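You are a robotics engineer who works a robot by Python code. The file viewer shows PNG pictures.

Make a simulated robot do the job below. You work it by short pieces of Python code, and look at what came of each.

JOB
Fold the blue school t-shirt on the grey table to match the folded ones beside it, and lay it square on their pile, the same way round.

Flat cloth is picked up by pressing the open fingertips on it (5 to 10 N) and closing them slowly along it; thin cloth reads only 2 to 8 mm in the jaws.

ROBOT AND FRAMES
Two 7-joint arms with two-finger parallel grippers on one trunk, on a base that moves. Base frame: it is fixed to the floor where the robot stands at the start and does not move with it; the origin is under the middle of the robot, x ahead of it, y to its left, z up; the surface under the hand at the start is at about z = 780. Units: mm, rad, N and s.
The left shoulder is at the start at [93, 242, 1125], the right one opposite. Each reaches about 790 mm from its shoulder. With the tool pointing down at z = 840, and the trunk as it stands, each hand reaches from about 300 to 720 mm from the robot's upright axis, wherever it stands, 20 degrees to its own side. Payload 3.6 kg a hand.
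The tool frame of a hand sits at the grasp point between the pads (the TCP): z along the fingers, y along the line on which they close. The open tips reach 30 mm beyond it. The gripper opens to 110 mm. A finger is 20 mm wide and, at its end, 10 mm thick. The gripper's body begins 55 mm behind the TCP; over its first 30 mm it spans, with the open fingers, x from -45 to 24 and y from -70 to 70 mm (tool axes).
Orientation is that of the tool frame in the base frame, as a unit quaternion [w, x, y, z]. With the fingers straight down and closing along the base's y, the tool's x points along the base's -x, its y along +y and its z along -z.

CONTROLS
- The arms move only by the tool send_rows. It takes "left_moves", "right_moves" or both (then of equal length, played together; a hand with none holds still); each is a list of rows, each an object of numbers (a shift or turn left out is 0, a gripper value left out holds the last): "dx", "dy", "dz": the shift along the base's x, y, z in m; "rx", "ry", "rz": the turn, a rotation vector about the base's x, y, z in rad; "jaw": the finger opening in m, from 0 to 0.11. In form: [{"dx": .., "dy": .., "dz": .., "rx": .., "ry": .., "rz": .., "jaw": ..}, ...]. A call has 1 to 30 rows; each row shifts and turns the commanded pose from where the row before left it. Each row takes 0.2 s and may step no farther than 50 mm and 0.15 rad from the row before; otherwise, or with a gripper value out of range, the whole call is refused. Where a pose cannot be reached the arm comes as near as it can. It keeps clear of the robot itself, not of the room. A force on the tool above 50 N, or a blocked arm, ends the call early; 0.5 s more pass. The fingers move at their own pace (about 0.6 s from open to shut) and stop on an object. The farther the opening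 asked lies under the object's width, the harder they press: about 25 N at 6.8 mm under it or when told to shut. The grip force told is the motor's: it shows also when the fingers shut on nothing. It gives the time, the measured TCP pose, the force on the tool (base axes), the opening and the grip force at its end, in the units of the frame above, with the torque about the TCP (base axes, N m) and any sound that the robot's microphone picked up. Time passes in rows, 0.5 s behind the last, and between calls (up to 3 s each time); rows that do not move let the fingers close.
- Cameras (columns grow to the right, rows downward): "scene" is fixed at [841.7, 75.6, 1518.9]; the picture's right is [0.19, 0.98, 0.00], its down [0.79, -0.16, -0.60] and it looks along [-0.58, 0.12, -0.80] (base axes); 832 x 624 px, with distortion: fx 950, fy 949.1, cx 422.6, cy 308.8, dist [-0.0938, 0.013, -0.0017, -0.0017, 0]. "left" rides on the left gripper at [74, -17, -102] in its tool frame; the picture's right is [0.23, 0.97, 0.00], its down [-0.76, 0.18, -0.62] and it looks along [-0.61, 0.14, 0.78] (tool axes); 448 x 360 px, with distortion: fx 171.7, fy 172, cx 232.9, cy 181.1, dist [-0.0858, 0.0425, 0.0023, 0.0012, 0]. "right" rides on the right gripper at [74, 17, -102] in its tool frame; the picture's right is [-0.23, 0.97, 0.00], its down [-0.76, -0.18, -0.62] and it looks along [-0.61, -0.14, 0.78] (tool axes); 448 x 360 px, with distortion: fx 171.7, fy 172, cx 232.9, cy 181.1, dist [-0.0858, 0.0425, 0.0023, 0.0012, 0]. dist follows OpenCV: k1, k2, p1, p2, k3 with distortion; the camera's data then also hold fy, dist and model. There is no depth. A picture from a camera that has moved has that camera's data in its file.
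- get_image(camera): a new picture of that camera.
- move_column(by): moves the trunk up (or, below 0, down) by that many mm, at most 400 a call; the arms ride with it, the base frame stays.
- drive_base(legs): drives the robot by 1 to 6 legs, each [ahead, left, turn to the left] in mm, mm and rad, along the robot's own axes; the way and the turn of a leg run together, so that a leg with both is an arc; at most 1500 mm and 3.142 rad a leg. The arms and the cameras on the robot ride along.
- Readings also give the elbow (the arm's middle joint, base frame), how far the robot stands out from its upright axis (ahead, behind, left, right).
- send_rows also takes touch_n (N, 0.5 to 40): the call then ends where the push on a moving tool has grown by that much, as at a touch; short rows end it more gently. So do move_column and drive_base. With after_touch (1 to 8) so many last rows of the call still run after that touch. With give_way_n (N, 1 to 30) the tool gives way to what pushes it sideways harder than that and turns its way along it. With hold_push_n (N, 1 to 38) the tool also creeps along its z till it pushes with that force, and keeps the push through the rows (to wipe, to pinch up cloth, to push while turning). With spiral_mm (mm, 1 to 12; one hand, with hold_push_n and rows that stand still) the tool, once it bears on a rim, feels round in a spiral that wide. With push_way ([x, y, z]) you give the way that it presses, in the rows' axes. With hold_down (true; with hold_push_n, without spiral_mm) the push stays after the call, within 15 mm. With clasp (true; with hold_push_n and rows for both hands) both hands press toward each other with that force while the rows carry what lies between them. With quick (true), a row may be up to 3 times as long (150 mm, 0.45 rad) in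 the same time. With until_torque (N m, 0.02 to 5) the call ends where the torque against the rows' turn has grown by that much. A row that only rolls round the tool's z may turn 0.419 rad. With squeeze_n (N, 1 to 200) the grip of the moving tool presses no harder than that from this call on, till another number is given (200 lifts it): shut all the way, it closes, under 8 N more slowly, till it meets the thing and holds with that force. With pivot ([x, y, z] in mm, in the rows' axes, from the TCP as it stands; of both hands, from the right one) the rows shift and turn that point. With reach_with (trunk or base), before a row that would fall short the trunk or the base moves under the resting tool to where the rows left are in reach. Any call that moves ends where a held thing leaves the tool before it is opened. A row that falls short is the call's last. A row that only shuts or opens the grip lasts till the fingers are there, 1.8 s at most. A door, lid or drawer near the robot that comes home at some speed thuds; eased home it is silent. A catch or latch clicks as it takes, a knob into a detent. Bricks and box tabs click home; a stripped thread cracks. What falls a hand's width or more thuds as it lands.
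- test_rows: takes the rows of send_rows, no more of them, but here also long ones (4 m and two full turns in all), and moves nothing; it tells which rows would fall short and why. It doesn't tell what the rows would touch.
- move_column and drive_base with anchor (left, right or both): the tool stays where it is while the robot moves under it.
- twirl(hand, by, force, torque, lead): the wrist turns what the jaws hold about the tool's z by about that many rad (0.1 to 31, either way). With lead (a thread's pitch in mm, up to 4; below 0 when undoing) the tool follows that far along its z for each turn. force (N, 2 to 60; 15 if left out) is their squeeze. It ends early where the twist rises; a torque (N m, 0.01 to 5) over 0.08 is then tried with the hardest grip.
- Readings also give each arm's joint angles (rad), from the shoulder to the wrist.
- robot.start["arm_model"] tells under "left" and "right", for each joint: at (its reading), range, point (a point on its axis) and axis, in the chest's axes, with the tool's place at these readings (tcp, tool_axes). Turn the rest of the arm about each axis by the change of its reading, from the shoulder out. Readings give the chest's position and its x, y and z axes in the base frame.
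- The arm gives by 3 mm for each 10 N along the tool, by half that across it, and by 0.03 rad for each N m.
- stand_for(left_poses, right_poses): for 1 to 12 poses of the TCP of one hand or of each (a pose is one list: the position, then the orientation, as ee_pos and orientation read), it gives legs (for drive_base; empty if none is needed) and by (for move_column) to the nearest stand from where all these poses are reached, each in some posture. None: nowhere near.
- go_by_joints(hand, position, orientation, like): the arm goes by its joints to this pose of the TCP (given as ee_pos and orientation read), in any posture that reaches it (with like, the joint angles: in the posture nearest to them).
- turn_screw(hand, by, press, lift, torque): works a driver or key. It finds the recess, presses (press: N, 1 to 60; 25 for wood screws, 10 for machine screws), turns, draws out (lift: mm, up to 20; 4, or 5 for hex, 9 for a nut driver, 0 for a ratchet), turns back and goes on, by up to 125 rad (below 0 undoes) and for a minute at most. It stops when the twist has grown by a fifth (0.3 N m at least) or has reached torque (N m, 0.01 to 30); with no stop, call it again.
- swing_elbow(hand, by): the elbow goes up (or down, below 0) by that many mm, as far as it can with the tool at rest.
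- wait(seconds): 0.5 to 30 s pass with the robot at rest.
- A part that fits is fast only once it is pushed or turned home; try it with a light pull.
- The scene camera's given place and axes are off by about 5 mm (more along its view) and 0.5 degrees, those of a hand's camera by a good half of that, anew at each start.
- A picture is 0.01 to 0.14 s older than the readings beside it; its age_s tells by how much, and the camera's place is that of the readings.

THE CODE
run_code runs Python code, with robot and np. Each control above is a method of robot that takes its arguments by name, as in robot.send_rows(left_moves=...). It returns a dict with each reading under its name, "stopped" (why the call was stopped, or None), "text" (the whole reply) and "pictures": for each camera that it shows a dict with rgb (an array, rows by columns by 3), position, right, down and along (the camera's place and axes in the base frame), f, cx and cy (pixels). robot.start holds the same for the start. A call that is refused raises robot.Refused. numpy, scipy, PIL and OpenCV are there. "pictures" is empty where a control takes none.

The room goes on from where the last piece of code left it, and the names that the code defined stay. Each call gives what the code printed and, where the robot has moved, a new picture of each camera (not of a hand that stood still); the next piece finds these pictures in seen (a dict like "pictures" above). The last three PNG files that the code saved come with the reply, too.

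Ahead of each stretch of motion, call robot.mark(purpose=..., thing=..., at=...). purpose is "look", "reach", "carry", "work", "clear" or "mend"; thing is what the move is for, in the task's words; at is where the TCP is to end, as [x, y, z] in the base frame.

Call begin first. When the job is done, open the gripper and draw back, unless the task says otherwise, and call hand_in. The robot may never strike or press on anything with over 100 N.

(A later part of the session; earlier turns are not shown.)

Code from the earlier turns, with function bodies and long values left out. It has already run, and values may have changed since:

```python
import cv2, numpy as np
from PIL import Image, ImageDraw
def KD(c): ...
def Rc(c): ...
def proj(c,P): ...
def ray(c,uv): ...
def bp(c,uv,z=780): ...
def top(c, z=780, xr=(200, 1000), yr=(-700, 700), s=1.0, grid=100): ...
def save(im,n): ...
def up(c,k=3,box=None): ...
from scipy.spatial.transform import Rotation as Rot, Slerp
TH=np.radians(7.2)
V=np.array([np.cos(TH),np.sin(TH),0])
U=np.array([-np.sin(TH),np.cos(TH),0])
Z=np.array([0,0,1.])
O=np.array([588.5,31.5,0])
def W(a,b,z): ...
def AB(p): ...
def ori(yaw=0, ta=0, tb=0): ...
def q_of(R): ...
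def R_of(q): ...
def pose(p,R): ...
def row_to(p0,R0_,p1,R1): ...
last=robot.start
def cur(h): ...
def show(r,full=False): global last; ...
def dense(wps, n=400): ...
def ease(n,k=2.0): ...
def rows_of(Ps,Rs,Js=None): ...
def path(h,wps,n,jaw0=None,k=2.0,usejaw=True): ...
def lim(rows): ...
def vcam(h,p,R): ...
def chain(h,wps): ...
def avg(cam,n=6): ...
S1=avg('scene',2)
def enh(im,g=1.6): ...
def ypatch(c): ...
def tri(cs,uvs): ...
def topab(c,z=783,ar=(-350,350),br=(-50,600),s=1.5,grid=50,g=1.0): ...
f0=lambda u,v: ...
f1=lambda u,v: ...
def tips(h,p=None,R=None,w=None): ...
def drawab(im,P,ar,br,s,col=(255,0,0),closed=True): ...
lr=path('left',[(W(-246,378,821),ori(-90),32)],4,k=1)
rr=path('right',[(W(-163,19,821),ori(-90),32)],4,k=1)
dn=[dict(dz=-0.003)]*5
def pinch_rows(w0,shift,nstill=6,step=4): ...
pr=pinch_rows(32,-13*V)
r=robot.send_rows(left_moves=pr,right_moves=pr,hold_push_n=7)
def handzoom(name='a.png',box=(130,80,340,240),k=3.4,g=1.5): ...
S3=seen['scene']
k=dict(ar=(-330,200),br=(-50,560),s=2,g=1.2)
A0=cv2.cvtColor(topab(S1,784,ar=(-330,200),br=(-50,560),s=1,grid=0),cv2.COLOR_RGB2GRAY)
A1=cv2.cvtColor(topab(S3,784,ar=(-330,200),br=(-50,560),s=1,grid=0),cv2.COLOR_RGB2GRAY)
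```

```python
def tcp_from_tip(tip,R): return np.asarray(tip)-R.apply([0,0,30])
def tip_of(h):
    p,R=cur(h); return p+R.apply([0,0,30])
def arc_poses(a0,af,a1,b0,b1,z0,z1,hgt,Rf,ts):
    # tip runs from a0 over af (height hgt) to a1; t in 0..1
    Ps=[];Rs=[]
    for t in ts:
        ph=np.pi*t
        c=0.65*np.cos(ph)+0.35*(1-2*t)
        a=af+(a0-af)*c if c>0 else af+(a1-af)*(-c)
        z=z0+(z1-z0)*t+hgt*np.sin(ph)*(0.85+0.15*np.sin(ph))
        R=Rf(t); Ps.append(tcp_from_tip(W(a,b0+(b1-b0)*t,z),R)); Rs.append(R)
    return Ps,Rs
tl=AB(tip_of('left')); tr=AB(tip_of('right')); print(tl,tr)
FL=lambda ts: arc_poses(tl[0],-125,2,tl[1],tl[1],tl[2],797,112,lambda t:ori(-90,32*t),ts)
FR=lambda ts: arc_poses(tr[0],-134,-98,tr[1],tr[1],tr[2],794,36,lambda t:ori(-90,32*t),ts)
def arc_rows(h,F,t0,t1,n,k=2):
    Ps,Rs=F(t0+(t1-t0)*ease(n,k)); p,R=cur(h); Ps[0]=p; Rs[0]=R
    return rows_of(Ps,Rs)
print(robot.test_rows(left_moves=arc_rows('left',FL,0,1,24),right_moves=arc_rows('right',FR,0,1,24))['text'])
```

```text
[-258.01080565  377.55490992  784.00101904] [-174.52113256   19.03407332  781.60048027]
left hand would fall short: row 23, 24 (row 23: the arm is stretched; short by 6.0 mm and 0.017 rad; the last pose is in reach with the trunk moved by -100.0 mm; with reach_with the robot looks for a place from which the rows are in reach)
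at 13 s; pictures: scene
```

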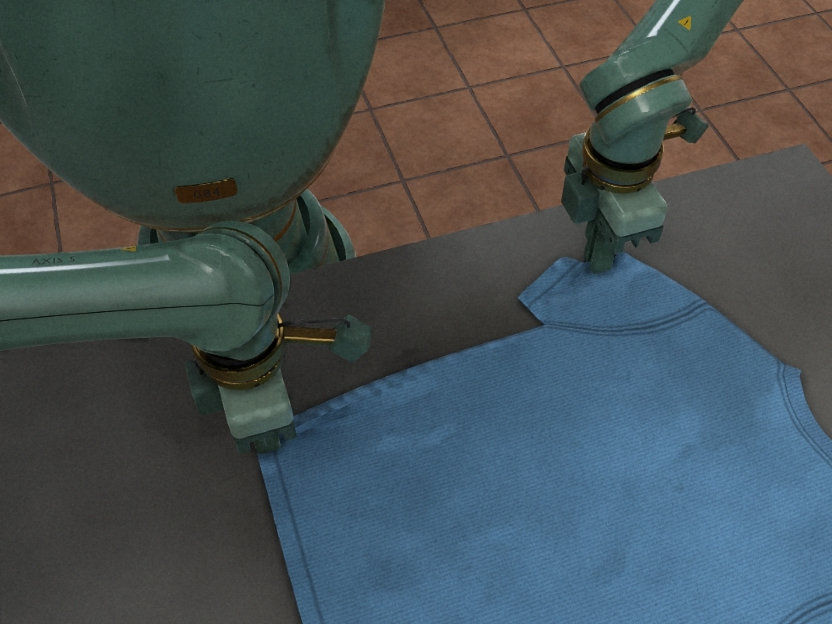

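```python
FL=lambda ts: arc_poses(tl[0],-125,2,tl[1],tl[1],tl[2],797,112,lambda t:ori(-90,25*t),ts)
lr=arc_rows('left',FL,0,0.62,13); rr=arc_rows('right',FR,0,0.62,13)
print(lim(lr),robot.test_rows(left_moves=lr,right_moves=rr)['text'])
robot.mark(purpose='work',thing='blue t-shirt, fold near side in',at=FL([1])[0][0].round().tolist())
r=robot.send_rows(left_moves=lr,right_moves=rr); show(r)
```

```text
(np.float64(22.9), np.float64(0.025)) every row is in reach
t 16.6 stopped: None
  left xyz [465.5, 397.4, 921.0] ab [-76.2 378.4] F [-0.2, -0.2, -0.3] T [0.02, -0.03, 0.0] w 3.7 g 16.8 elb [248.2, 509.1, 1075.1]
  right xyz [474.2, 36.0, 847.7] ab [-112.8   18.8] F [-0.2, 0.0, 0.7] T [0.02, -0.1, -0.02] w 3.7 g 25.0 elb [401.0, -205.9, 1082.0]
at 17 s; pictures: scene, right, left
```

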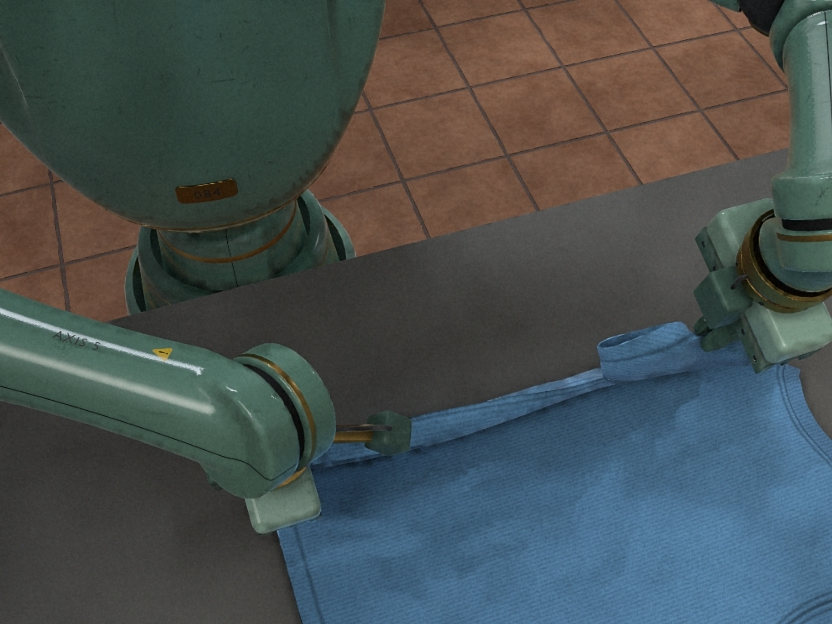

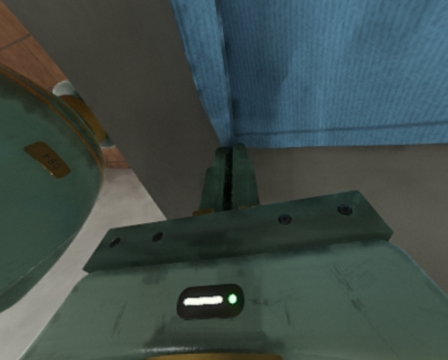

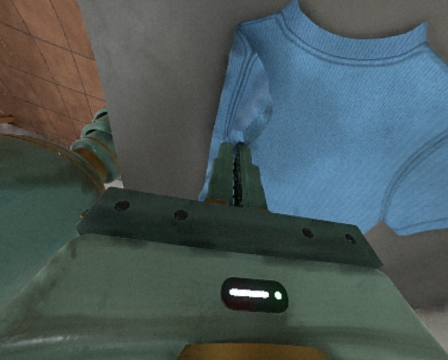

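```python
lr=arc_rows('left',FL,0.62,1,9); rr=arc_rows('right',FR,0.62,1,9)
print(lim(lr),robot.test_rows(left_moves=lr,right_moves=rr)['text'])
r=robot.send_rows(left_moves=lr,right_moves=rr); show(r)
S4=robot.get_image(camera='scene')['pictures']['scene']
save(topab(S4,788,ar=(-250,150),br=(-50,560),s=2,g=1.2),'a.png')
handzoom('b.png',box=(100,0,380,240),k=2.6)
```

```text
(np.float64(20.7), np.float64(0.024)) every row is in reach
t 19.5 stopped: None
  left xyz [555.0, 407.7, 824.3] ab [ 13.9 377.4] F [-0.1, -0.4, 1.0] T [0.03, -0.02, -0.01] w 3.7 g 17.2 elb [348.1, 400.1, 1035.0]
  right xyz [502.2, 38.8, 821.0] ab [-84.7  18.1] F [0.2, 0.2, 0.8] T [0.02, -0.1, -0.02] w 3.7 g 25.1 elb [356.9, -91.1, 1052.1]
at 20 s; pictures: scene, right, left, a.png, b.png
```

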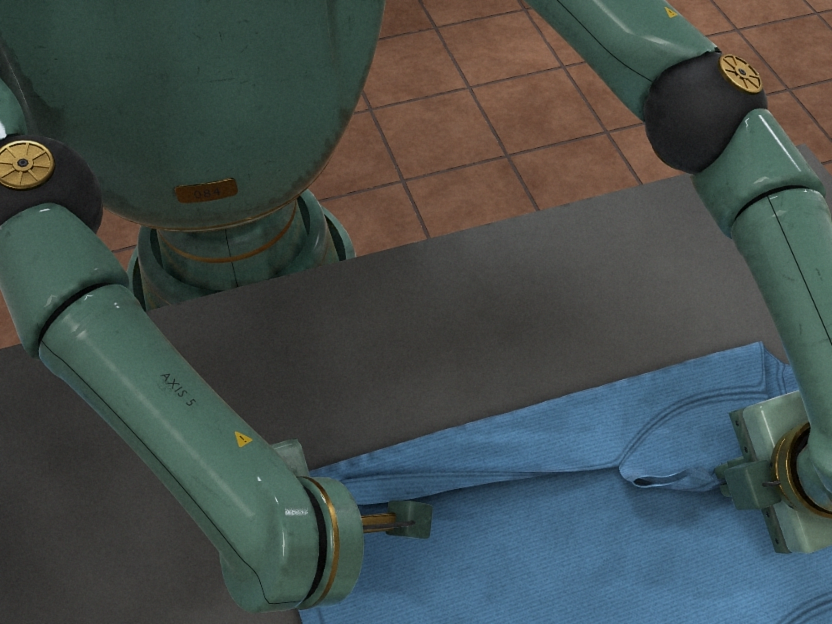

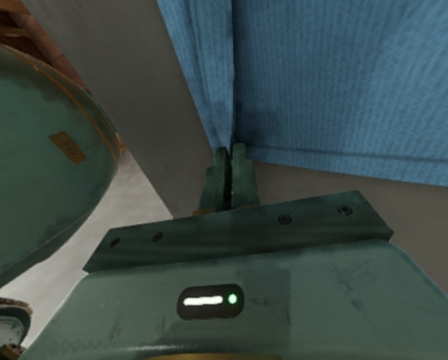

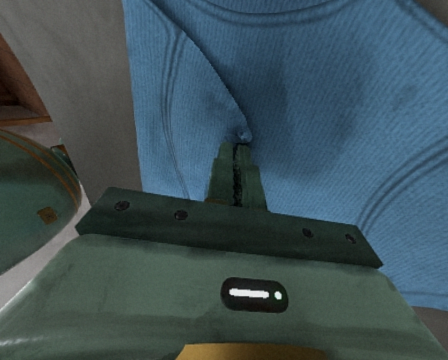

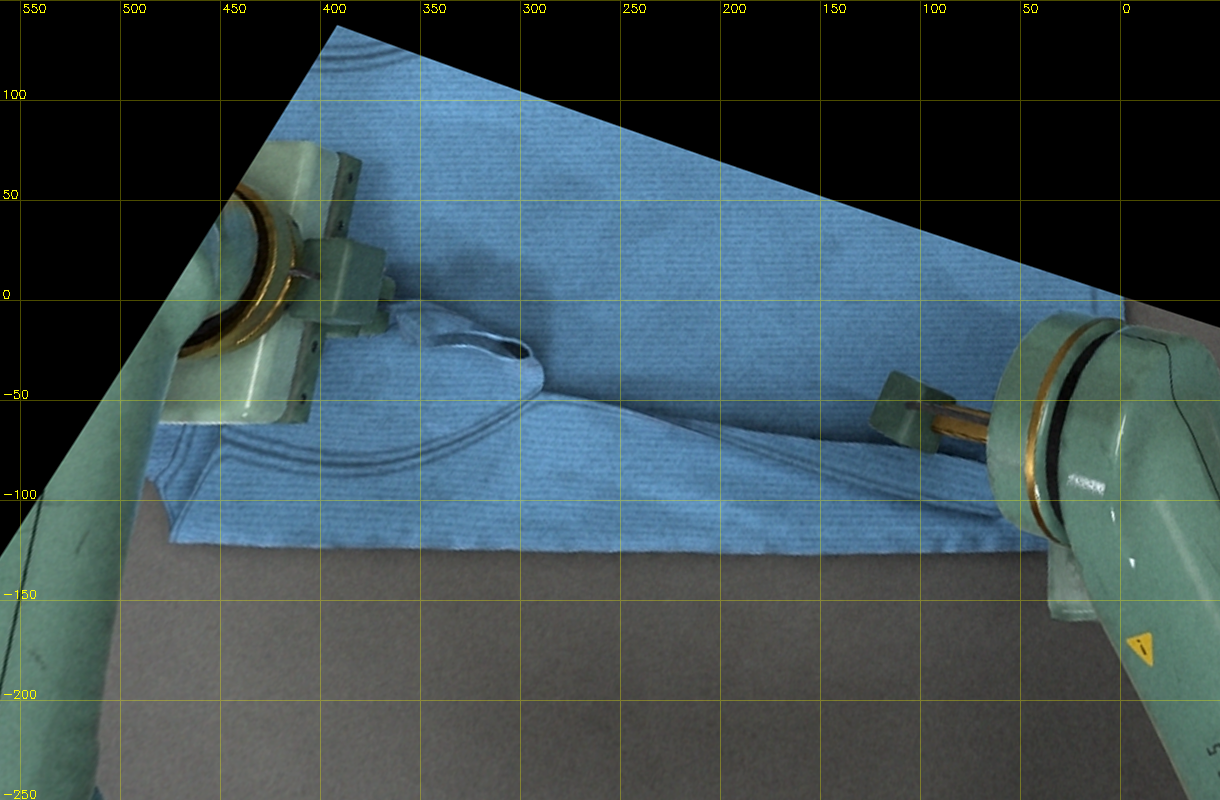

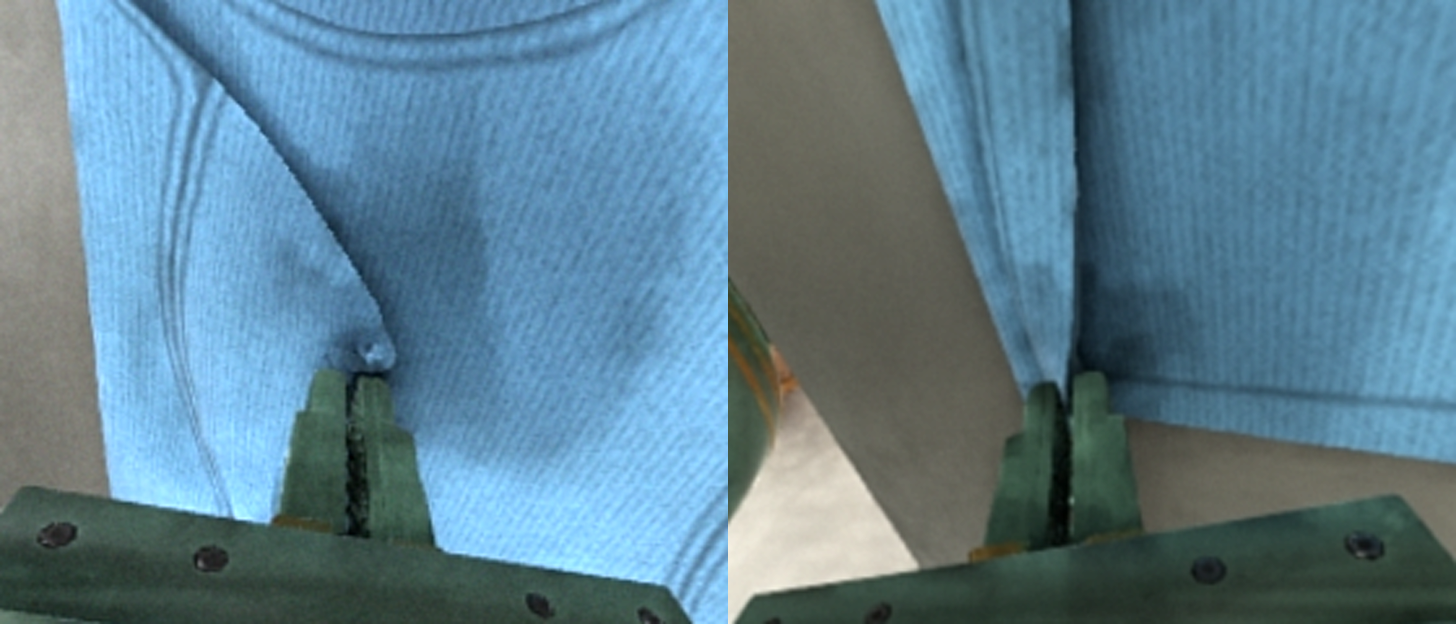

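```python
def release_rows(h,yaw,dirv,tilt0,zs,tiltf,n=8,sweep=62):
    t0=tip_of(h); wps=[]
    for da,z,tl_,j in [(10,zs+4,0.65,18),(35,zs,0.25,22),(sweep,zs+1,0.0,24),(sweep+18,zs+45,0,32)]:
        R=tiltf(tilt0*tl_); p=t0+dirv*da; p[2]=z; wps.append((tcp_from_tip(p,R),R,j))
    return [dict(jaw=0.014)]+path(h,wps,n,jaw0=14,k=1.5)
lr=release_rows('left',-90,V,25,793,lambda t:ori(-90,t),n=11); rr=release_rows('right',-90,V,32,790,lambda t:ori(-90,t),n=11)
print(lim(lr),lim(rr),robot.test_rows(left_moves=lr,right_moves=rr)['text'])
robot.mark(purpose='clear',thing='blue t-shirt, near side',at=W(-18,18,865).round().tolist())
r=robot.send_rows(left_moves=lr,right_moves=rr); show(r)
S4=robot.get_image(camera='scene')['pictures']['scene']
save(topab(S4,788,ar=(-250,150),br=(-50,560),s=2,g=1.2),'a.png')
handzoom('b.png',box=(100,0,380,240),k=2.6)
```

```text
(np.float64(24.5), np.float64(0.06)) (np.float64(27.8), np.float64(0.072)) every row is in reach
t 23.7 stopped: None
  left xyz [621.6, 415.8, 867.8] ab [ 81.  377.1] F [0.1, 0.0, -0.2] T [-0.01, 0.02, 0.01] w 30.6 g 0.0 elb [333.0, 425.0, 1042.1]
  right xyz [566.8, 47.9, 864.5] ab [-19.5  19. ] F [-0.2, -0.2, 0.4] T [0.03, -0.02, 0.0] w 32.6 g 0.0 elb [397.9, -184.0, 1078.9]
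at 24 s; pictures: scene, right, left, a.png, b.png
```

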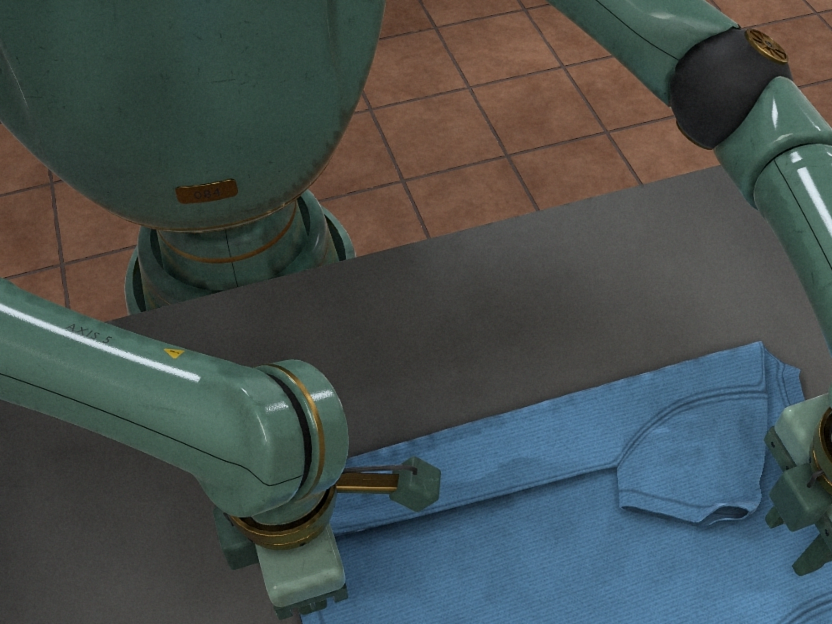

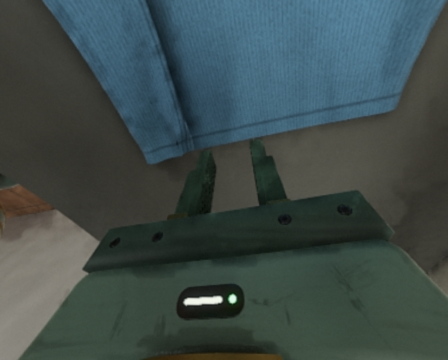

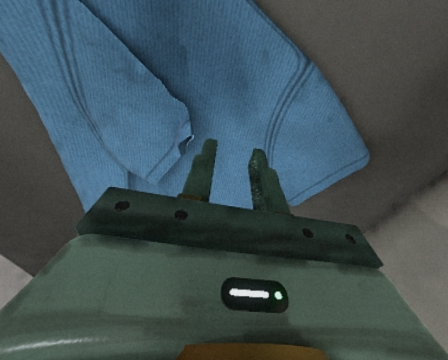

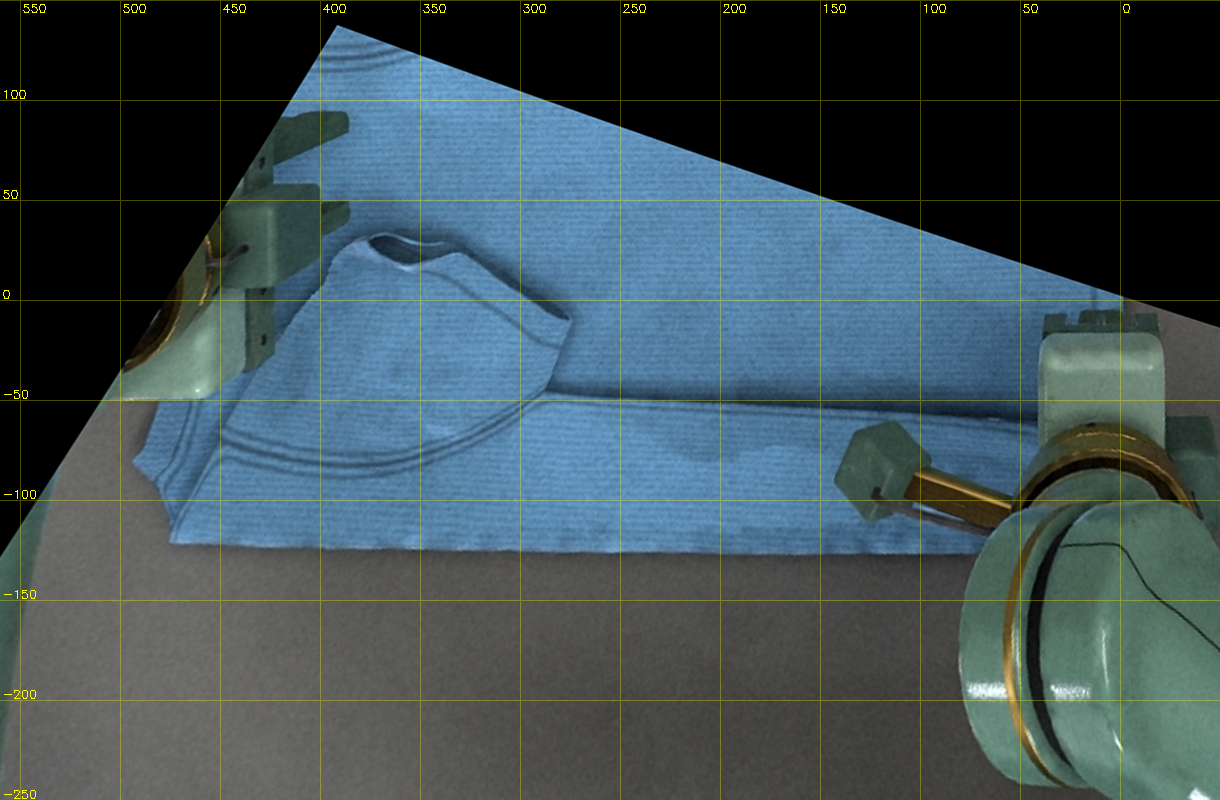

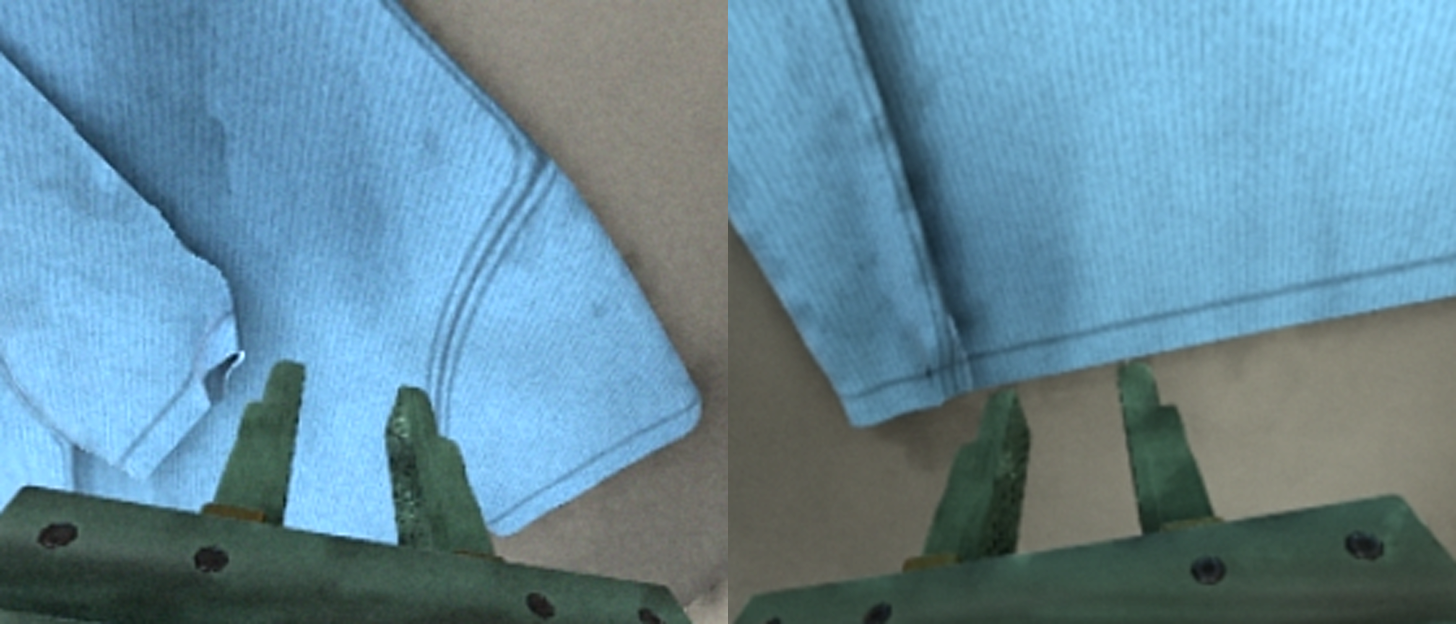

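```python
import re
L5=seen['left'];R5=seen['right']
k=dict(ar=(-150,300),br=(230,560),s=2,g=1.3)
save(np.hstack([topab(L5,783,**k),topab(R5,783,ar=(-150,300),br=(-50,200),s=2,g=1.3)]),'a.png')
pl,Rl=cur('left')
out=[]
for x in range(670,850,10):
    t=robot.test_rows(left_moves=[row_to(pl,Rl,[x,242,812],Rl)])['text']
    m=re.search(r'trunk moved by (-?[\d.]+)',t); out.append((x,m.group(1) if m else ('ok' if 'every' in t else 'no')))
print(out)
```

```text
[(670, 'ok'), (680, 'ok'), (690, '-100.0'), (700, '-150.0'), (710, '-150.0'), (720, '-200.0'), (730, '-200.0'), (740, '-150.0'), (750, '-150.0'), (760, '-150.0'), (770, '-200.0'), (780, '-200.0'), (790, '-150.0'), (800, '-150.0'), (810, '-150.0'), (820, 'no'), (830, 'no'), (840, 'no')]
at 24 s; pictures: scene, a.png
```

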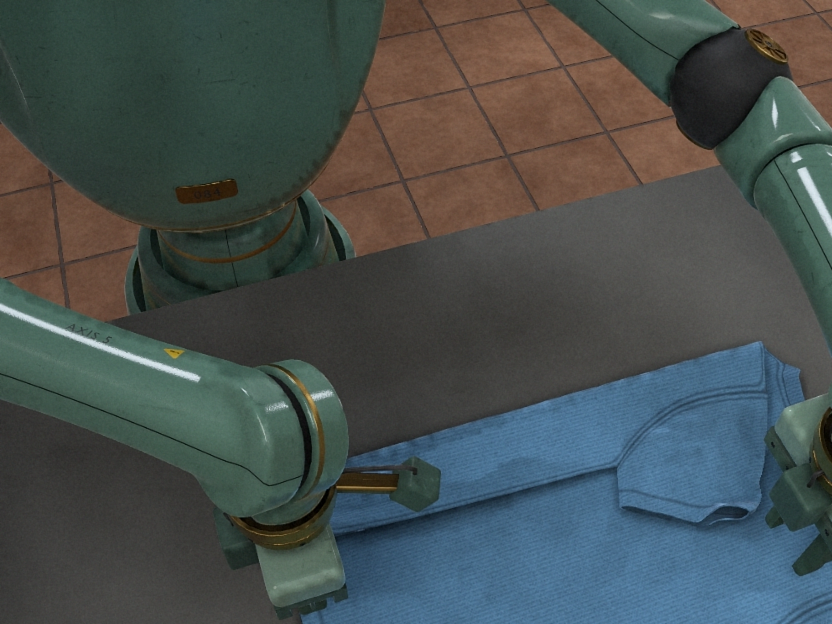

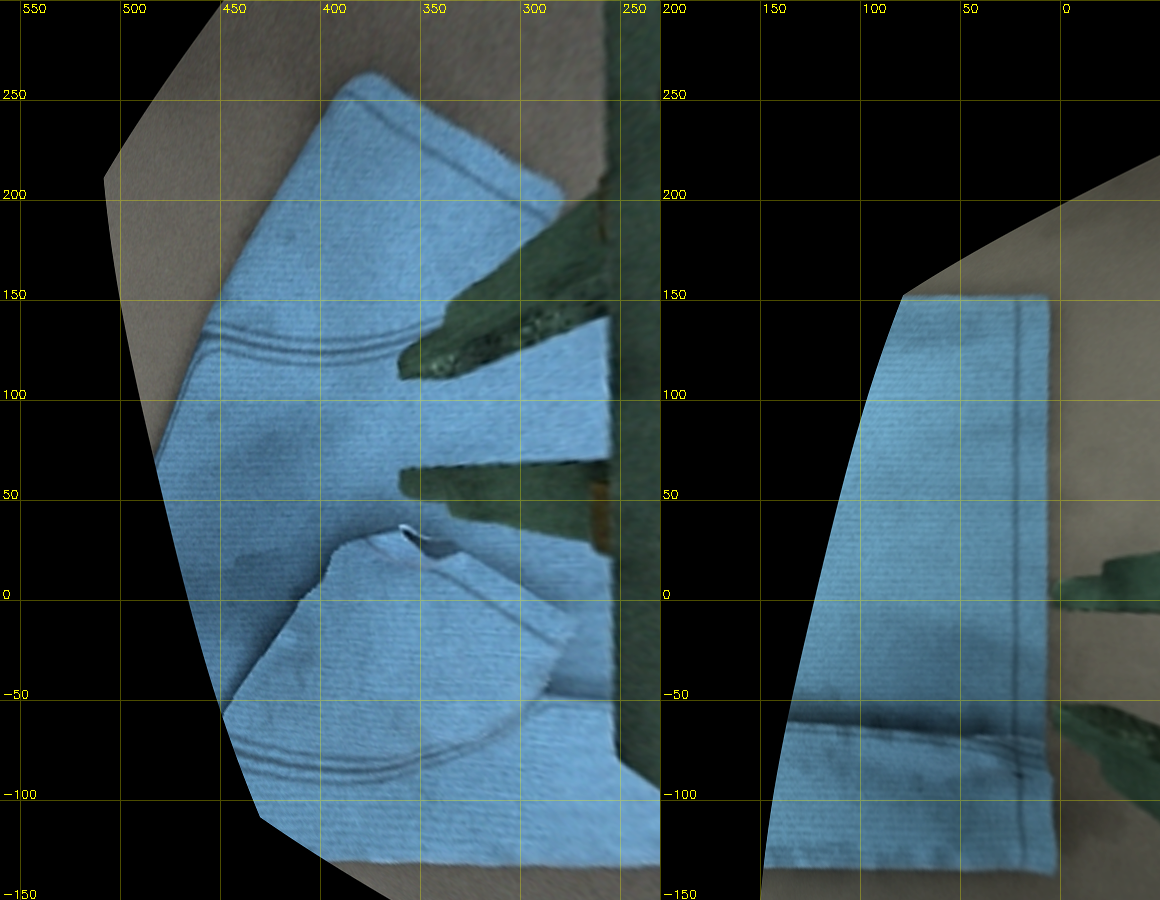

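```python
import os,glob
print(os.getcwd(),sorted(os.listdir('.')))
```

```text
/workdir/runs/start0 ['.link', '.mark', '.new', '.shown', 'a.png', 'b.png', 'c.png', 'now.json', 'pics', 'printed.txt']
at 24 s; pictures: none, as the robot has not moved
```

```python
fs=sorted(os.listdir('pics')); print(len(fs),fs)
f=[x for x in fs if 'right' in x and x.endswith('.png')][-1]; print(f,Image.open('pics/'+f).info)
```

```text
128 ['000_left.json', '000_left.png', '000_right.json', '000_right.png', '000_scene.json', '000_scene.png', '001_left.json', '001_left.png', '001_right.json', '001_right.png', '001_scene.json', '001_scene.png', '008_left.json', '008_left.png', '008_right.json', '008_right.png', '008_scene.json', '008_scene.png', '018_left.json', '018_left.png', '018_right.json', '018_right.png', '018_scene.json', '018_scene.png', '021_left.json', '021_left.png', '021_right.json', '021_right.png', '021_scene.json', '021_scene.png', '023_left.json', '023_left.png', '023_right.json', '023_right.png', '023_scene.json', '023_scene.png', '026_left.json', '026_left.png', '026_right.json', '026_right.png', '026_scene.json', '026_scene.png', '027_right.json', '027_right.png', '028_right.json', '028_right.png', '029_right.json', '029_right.png', '030_right.json', '030_right.png', '031_right.json', '031_right.png', '032_right.json', '032_right.png', '033_left.json', '033_left.png', '034_left.json', '034_left.png', '035_left.json', '035_left.png', '036_scene.json', '036_scene.png', '037_scene.json', '037_scene.png', '040_left.json', '040_left.png', '040_right.json', '040_right.png', '040_scene.json', '040_scene.png', '042_left.json', '042_left.png', '042_right.json', '042_right.png', '042_scene.json', '042_scene.png', '044_left.json', '044_left.png', '045_right.json', '045_right.png',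 '046_left.json', '046_left.png', '046_right.json', '046_right.png', '046_scene.json', '046_scene.png', '048_left.json', '048_left.png', '048_right.json', '048_right.png', '048_scene.json', '048_scene.png', '051_left.json', '051_left.png', '051_right.json', '051_right.png', '051_scene.json', '051_scene.png', '054_scene.json', '054_scene.png', '055_left.json', '055_left.png', '056_right.json', '056_right.png', '057_left.json', '057_left.png', '057_right.json', '057_right.png', '057_scene.json', '057_scene.png', '060_scene.json', '060_scene.png', '061_left.json', '061_left.png', '062_right.json', '062_right.png', '063_left.json', '063_left.png', '063_right.json', '063_right.png', '063_scene.json', '063_scene.png', '082_left.json', '082_left.png', '082_right.json', '082_right.png', '082_scene.json', '082_scene.png']
082_right.png {}
at 24 s; pictures: none, as the robot has not moved
```

```python
import json
def load(n):
    j=json.load(open(f'pics/{n}.json')); c={k:(np.array(v) if isinstance(v,list) else v) for k,v in j.items()}
    c['rgb']=np.array(Image.open(f'pics/{n}.png').convert('RGB')); return c
print(json.load(open('pics/051_right.json')))
Ra,La,Rb,Lb=load('051_right'),load('051_left'),load('056_right'),load('055_left')
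save(np.hstack([enh(up(c,3,(0,40,130,360)),2.0) for c in (Ra,La,Rb,Lb)]),'a.png')
```

```text
{'position': [516.0, 115.3, 937.9], 'right': [0.9366, -0.1084, -0.3333], 'down': [0.1415, -0.753, 0.6426], 'along': [-0.3206, -0.649, -0.6899], 'f': 171.7, 'cx': 232.9, 'cy': 181.1, 'fy': 172.0, 'dist': [-0.0858, 0.0425, 0.0023, 0.0012, 0], 'model': 'radial', 'age_s': 0.024}
at 24 s; pictures: a.png
```

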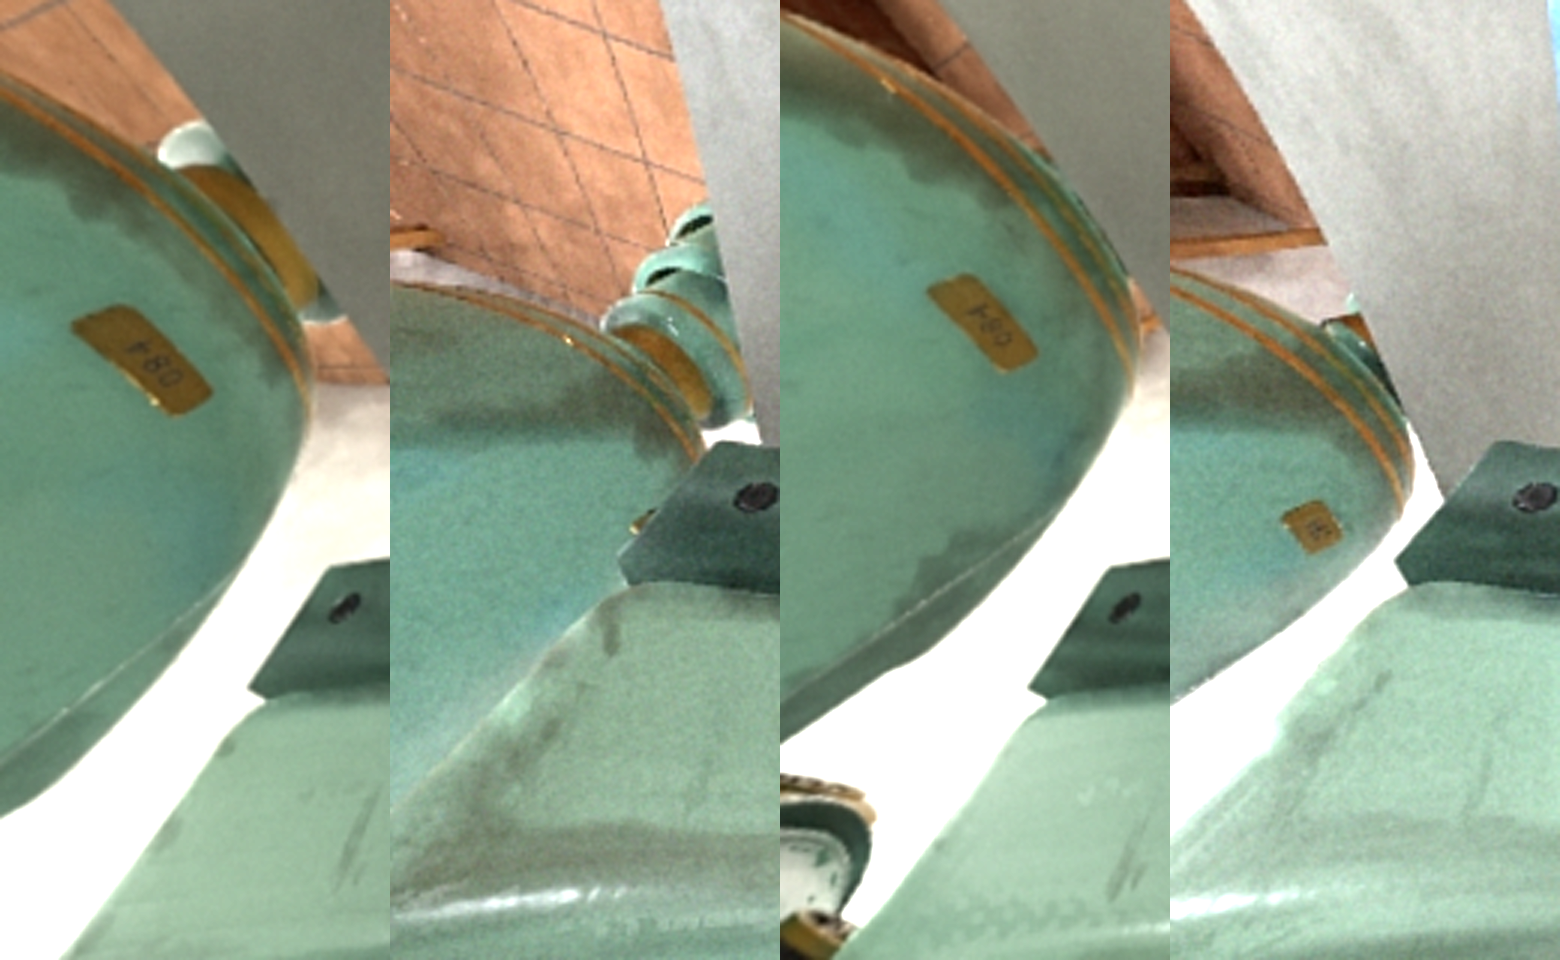

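```python
g=lambda u,v,i:(np.array([u-390*i,v])+.5)/3-.5+np.array([0,40])
p,e=tri([S1,Ra,Rb,Lb],[np.array([207,191.]),g(143,360,0),g(983,322,2),g(1311,526,3)]); print('plate',p.round(1),e)
# rim: points of the scene's lower gold line, tried at several heights against the right view
im=enh(up(Ra,3),2.0); im2=enh(up(Lb,3),2.0)
for uv in [(130,218),(170,229),(213,229),(260,218),(300,196)]:
    for z in (760,780,800,820,840):
        P=bp(S1,[uv],z)
        for I,c in ((im,Ra),(im2,Lb)):
            q=((proj(c,P)[0]+.5)*3).astype(int); cv2.circle(I,tuple(q),2,(255,0,0),-1)
            if uv[0]==213: cv2.putText(I,f'{z} x{P[0,0]:.0f}',tuple(q+[4,0]),0,0.4,(255,255,255),1)
save(np.hstack([im[100:900,:500],im2[100:900,:500]]),'a.png')
```

```text
plate [156.8   1.2 836.1] [9.2, 3.52, 3.43, 1.0]
at 24 s; pictures: a.png
```

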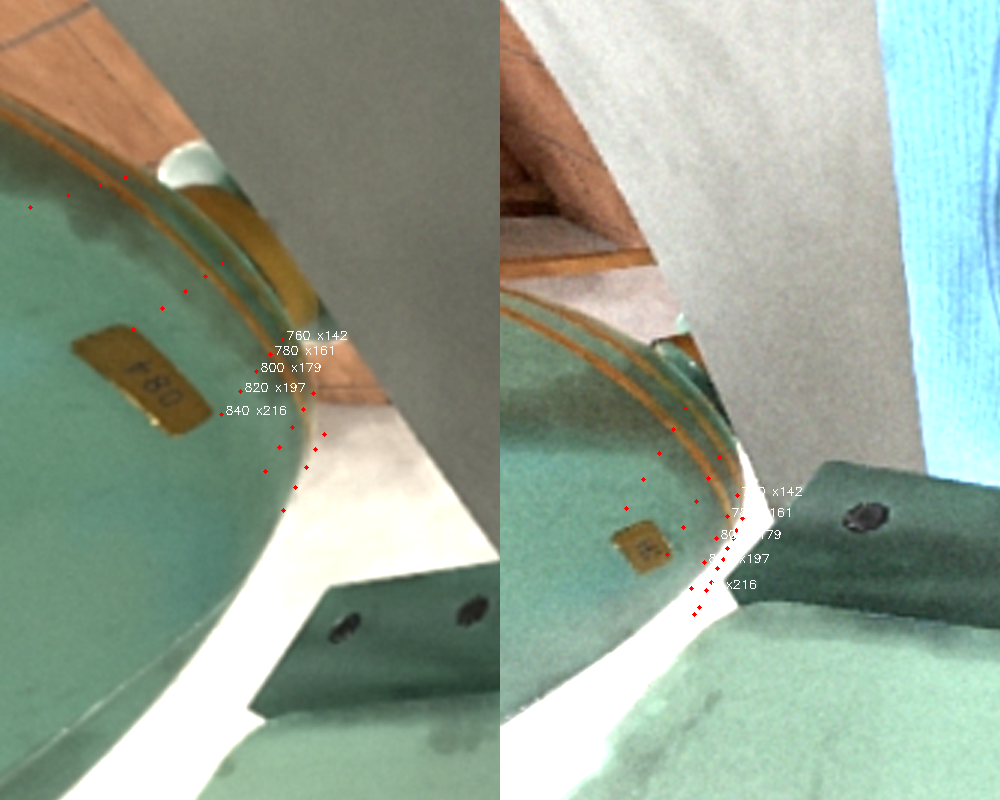

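```python
def base_now():
    b=last['robot x, y, heading']; return np.array([b[0],b[1],0.]),b[2]
def asif(stand):
    p0,h0=base_now(); p1=W(stand[0],stand[1],0); h1=TH+np.radians(stand[2]); D=Rot.from_rotvec(Z*(h0-h1))
    return lambda p,R:(p0+D.apply(np.asarray(p)-p1),D*R)
def ori_d(psi,lean,ta=0):
    # closing line turned psi deg clockwise from across; hand leans about the closing line toward robot/right
    R=ori(-90-psi); e=np.sin(np.radians(psi))*V+np.cos(np.radians(psi))*U
    ax=np.cross(Z,-e)
    return Rot.from_rotvec(U*np.radians(ta))*Rot.from_rotvec(ax*np.radians(lean))*R
def short(t): return t.replace('with reach_with the robot looks for a place from which the rows are in reach','')[:330]
for stand in [(-528,150,-12),(-528,130,-12),(-528,150,-10),(-528,150,-14)]:
  for psi,lean in [(33,20),(33,25)]:
    f=asif(stand); Rg=ori_d(psi,lean)
    lw=[f(tcp_from_tip(W(a,b,z),R),R) for a,b,z,R in [(232,378,815,Rg),(232,378,785,Rg),(150,378,880,ori_d(20,15,-8)),(-45,378,800,ori_d(0,0,-30))]]
    rw=[f(tcp_from_tip(W(a,b,z),R),R) for a,b,z,R in [(128,34,815,Rg),(128,34,783,Rg),(100,34,815,ori_d(20,15,-8)),(40,34,797,ori_d(0,0,-30))]]
    print(stand,psi,lean,short(robot.test_rows(left_moves=chain('left',lw),right_moves=chain('right',rw))['text']))
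print(AB(Rg.apply([0,0,-100])+O),AB(Rg.apply([0,100,0])+O))
```

```text
(-528, 150, -12) 33 20 every row is in reach
(-528, 150, -12) 33 25 every row is in reach
(-528, 130, -12) 33 20 every row is in reach
(-528, 130, -12) 33 25 every row is in reach
(-528, 150, -10) 33 20 every row is in reach
(-528, 150, -10) 33 25 every row is in reach
(-528, 150, -14) 33 20 every row is in reach
(-528, 150, -14) 33 25 every row is in reach
[-23.01744023 -35.44374976  90.6307787 ] [ 8.38670568e+01 -5.44639035e+01 -2.77555756e-15]
at 24 s; pictures: scene
```

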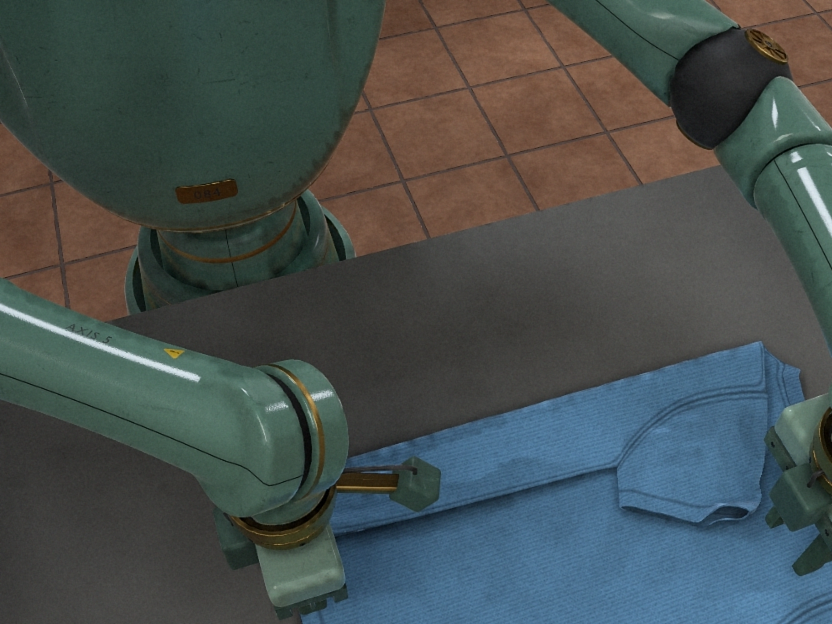

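```python
def leg_to(stand):
    p0,h0=base_now(); p1=W(stand[0],stand[1],0); th=TH+np.radians(stand[2])-h0
    D=Rot.from_rotvec(-Z*h0).apply(p1-p0)[:2]
    M=np.eye(2) if abs(th)<1e-6 else np.array([[np.sin(th),-(1-np.cos(th))],[1-np.cos(th),np.sin(th)]])/th
    v=np.linalg.solve(M,D); return [float(v[0]),float(v[1]),float(th)]
stand=(-529,150,-12)
for lean in (12,15,18):
    f=asif(stand); Rg=ori_d(33,lean)
    lw=[f(tcp_from_tip(W(a,b,z),R),R) for a,b,z,R in [(232,378,815,Rg),(232,378,785,Rg)]]
    rw=[f(tcp_from_tip(W(a,b,z),R),R) for a,b,z,R in [(128,34,815,Rg),(128,34,783,Rg)]]
    print(lean,short(robot.test_rows(left_moves=chain('left',lw),right_moves=chain('right',rw))['text']))
lg=leg_to(stand); print(lg)
robot.mark(purpose='reach',thing='blue t-shirt, far hem corner and sleeve',at=W(122,26,812).round().tolist())
r=robot.drive_base(legs=[lg]); show(r); print(AB(base_now()[0]),np.degrees(base_now()[1]-TH),r['chest position'])
```

```text
12 left hand would fall short: row 2 (row 2: the arm is stretched; short by 29.0 mm and 0.0 rad; the last pose is in reach with the trunk moved by -100.0 mm; )
right hand would fall short: row 1, 2 (row 1: the arm is stretched; short by 8.0 mm and 0.035 rad; the last pose is in reach with the trunk moved by -150.0 mm; )
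15 right hand would fall short: row 2 (row 2: the arm is stretched; short by 9.0 mm and 0.0 rad; the last pose is in reach with the trunk moved by -100.0 mm; )
18 every row is in reach
[37.96303076573748, 117.52536562366411, -0.07977580409572782]
t 25.5 stopped: None
  left xyz [695.4, 478.9, 868.3] ab [162.1 430.5] F [-0.1, 0.1, 0.1] T [-0.02, 0.0, 0.0] w 30.6 g 0.0 elb [408.1, 512.1, 1042.1]
  right xyz [611.0, 116.8, 864.7] ab [33.  81.8] F [-0.1, 0.0, 0.2] T [0.0, -0.01, 0.0] w 32.6 g 0.1 elb [424.0, -101.0, 1078.9]
[-531.05383539  152.66248367    0.        ] -11.61177502250734 [116.4, 108.2, 1129.1]
at 25 s; pictures: scene, right, left
```

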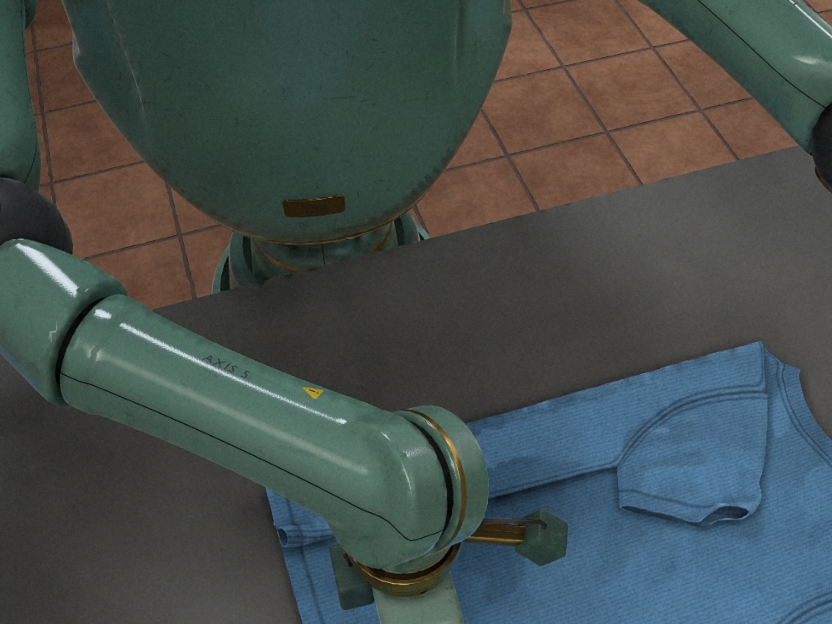

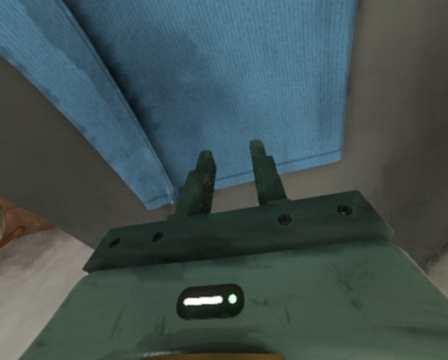

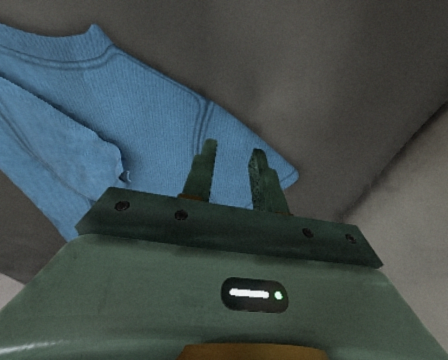

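```python
L6=seen['left'];R6=seen['right']
print('cuff',AB(bp(L6,[(299,175)],785)).round(1),'hem',AB(bp(R6,[(340,160)],783)).round(1), 'near fold hem',AB(bp(R6,[(146,209)],786)).round(1))
Rg=ori_d(33,22)
dv=np.array([np.cos(np.radians(33)),-np.sin(np.radians(33))]); ev=np.array([-dv[1],dv[0]])
cl=np.array([259,378.])-dv*30+ev*(-10+9)   # tip centre; the low edge of the tip is 9 mm toward -e
cr=np.array([152,5.])-dv*36+ev*9
print(cl,cr)
lr=path('left',[(tcp_from_tip(W(*cl,808),Rg),Rg,32)],9)
rr=path('right',[(tcp_from_tip(W(*cr,806),Rg),Rg,32)],9)
print(lim(lr),lim(rr),short(robot.test_rows(left_moves=lr+[dict(dz=-0.022)],right_moves=rr+[dict(dz=-0.022)])['text']))
r=robot.send_rows(left_moves=lr,right_moves=rr); show(r)
def landing(name='a.png',zl=785,zr=783,half=70):
    ims=[]
    for h,z in (('left',zl),('right',zr)):
        c=robot.get_image(camera=h)['pictures'][h]; t=AB(tip_of(h)); ar=(int(t[0])-half,int(t[0])+half); br=(int(t[1])-half,int(t[1])+half); s=280/half
        im=topab(c,z,ar=ar,br=br,s=s,grid=20,g=1.4)
        for q in tips(h): drawab(im,q,ar,br,s)
        ims.append(im)
    save(np.hstack(ims),name)
landing()
```

```text
cuff [[260.6 382.8 785. ]] hem [[152.   5. 783.]] near fold hem [[-138.     3.7  786. ]]
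[233.29524393 393.50050048] [126.70961087  32.15504037]
(np.float64(12.3), np.float64(0.09)) (np.float64(15.7), np.float64(0.09)) every row is in reach
t 27.7 stopped: None
  left xyz [765.4, 441.5, 835.5] ab [226.9 384.6] F [-0.1, -0.4, 0.3] T [0.03, 0.0, 0.01] w 30.6 g 0.1 elb [449.0, 417.1, 1045.0]
  right xyz [705.1, 69.8, 833.3] ab [120.5  23.4] F [-0.3, -0.1, 0.4] T [0.0, -0.02, 0.0] w 32.6 g 0.1 elb [417.0, -124.1, 1039.1]
at 28 s; pictures: scene, right, left, a.png
```

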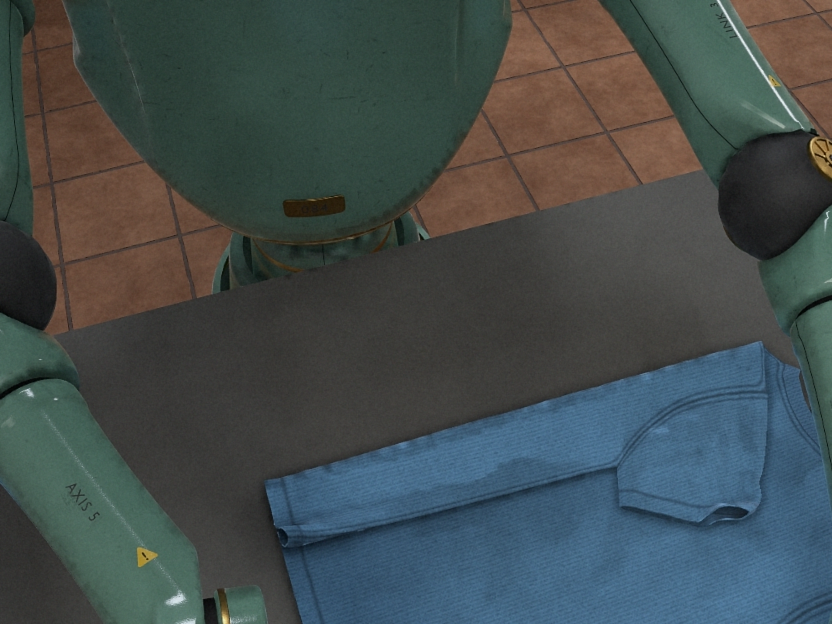

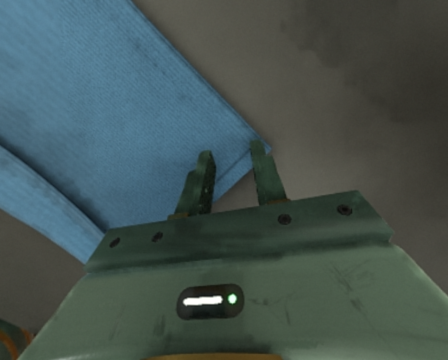

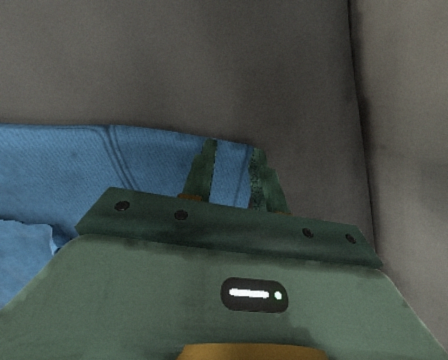

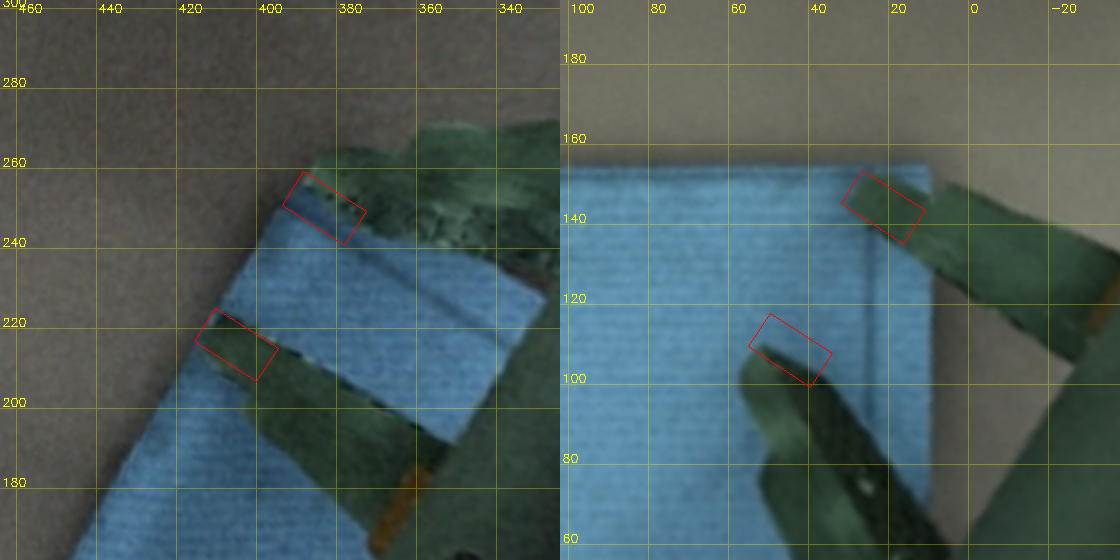

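```python
cl2=cl-ev*6; cr2=cr+np.array([1,3.])
lr=path('left',[(tcp_from_tip(W(*cl2,795),Rg),Rg,32)],3,k=1,usejaw=False)
rr=path('right',[(tcp_from_tip(W(*cr2,793),Rg),Rg,32)],3,k=1,usejaw=False)
r=robot.send_rows(left_moves=lr+dn,right_moves=rr+dn,touch_n=2.5); show(r)
print(AB(tip_of('left')),AB(tip_of('right')))
landing()
```

```text
t 29.5 stopped: stopped in row 6 (left hand): the force on the tool changed by as much as was asked; the commanded pose now lies on the row's line, as far along as the tool got
  left xyz [763.4, 435.2, 818.7] ab [224.1 378.6] F [0.1, -0.4, 0.9] T [0.03, -0.01, 0.01] w 30.6 g 0.0 elb [448.1, 411.9, 1037.0]
  right xyz [705.9, 71.2, 816.2] ab [121.4  24.7] F [-0.3, 0.0, 0.3] T [-0.01, 0.0, 0.0] w 32.6 g 0.0 elb [414.9, -116.0, 1033.1]
[230.20868852 388.02181803 790.87816261] [127.63561453  34.11409334 788.4043043 ]
at 30 s; pictures: scene, right, left, a.png
```

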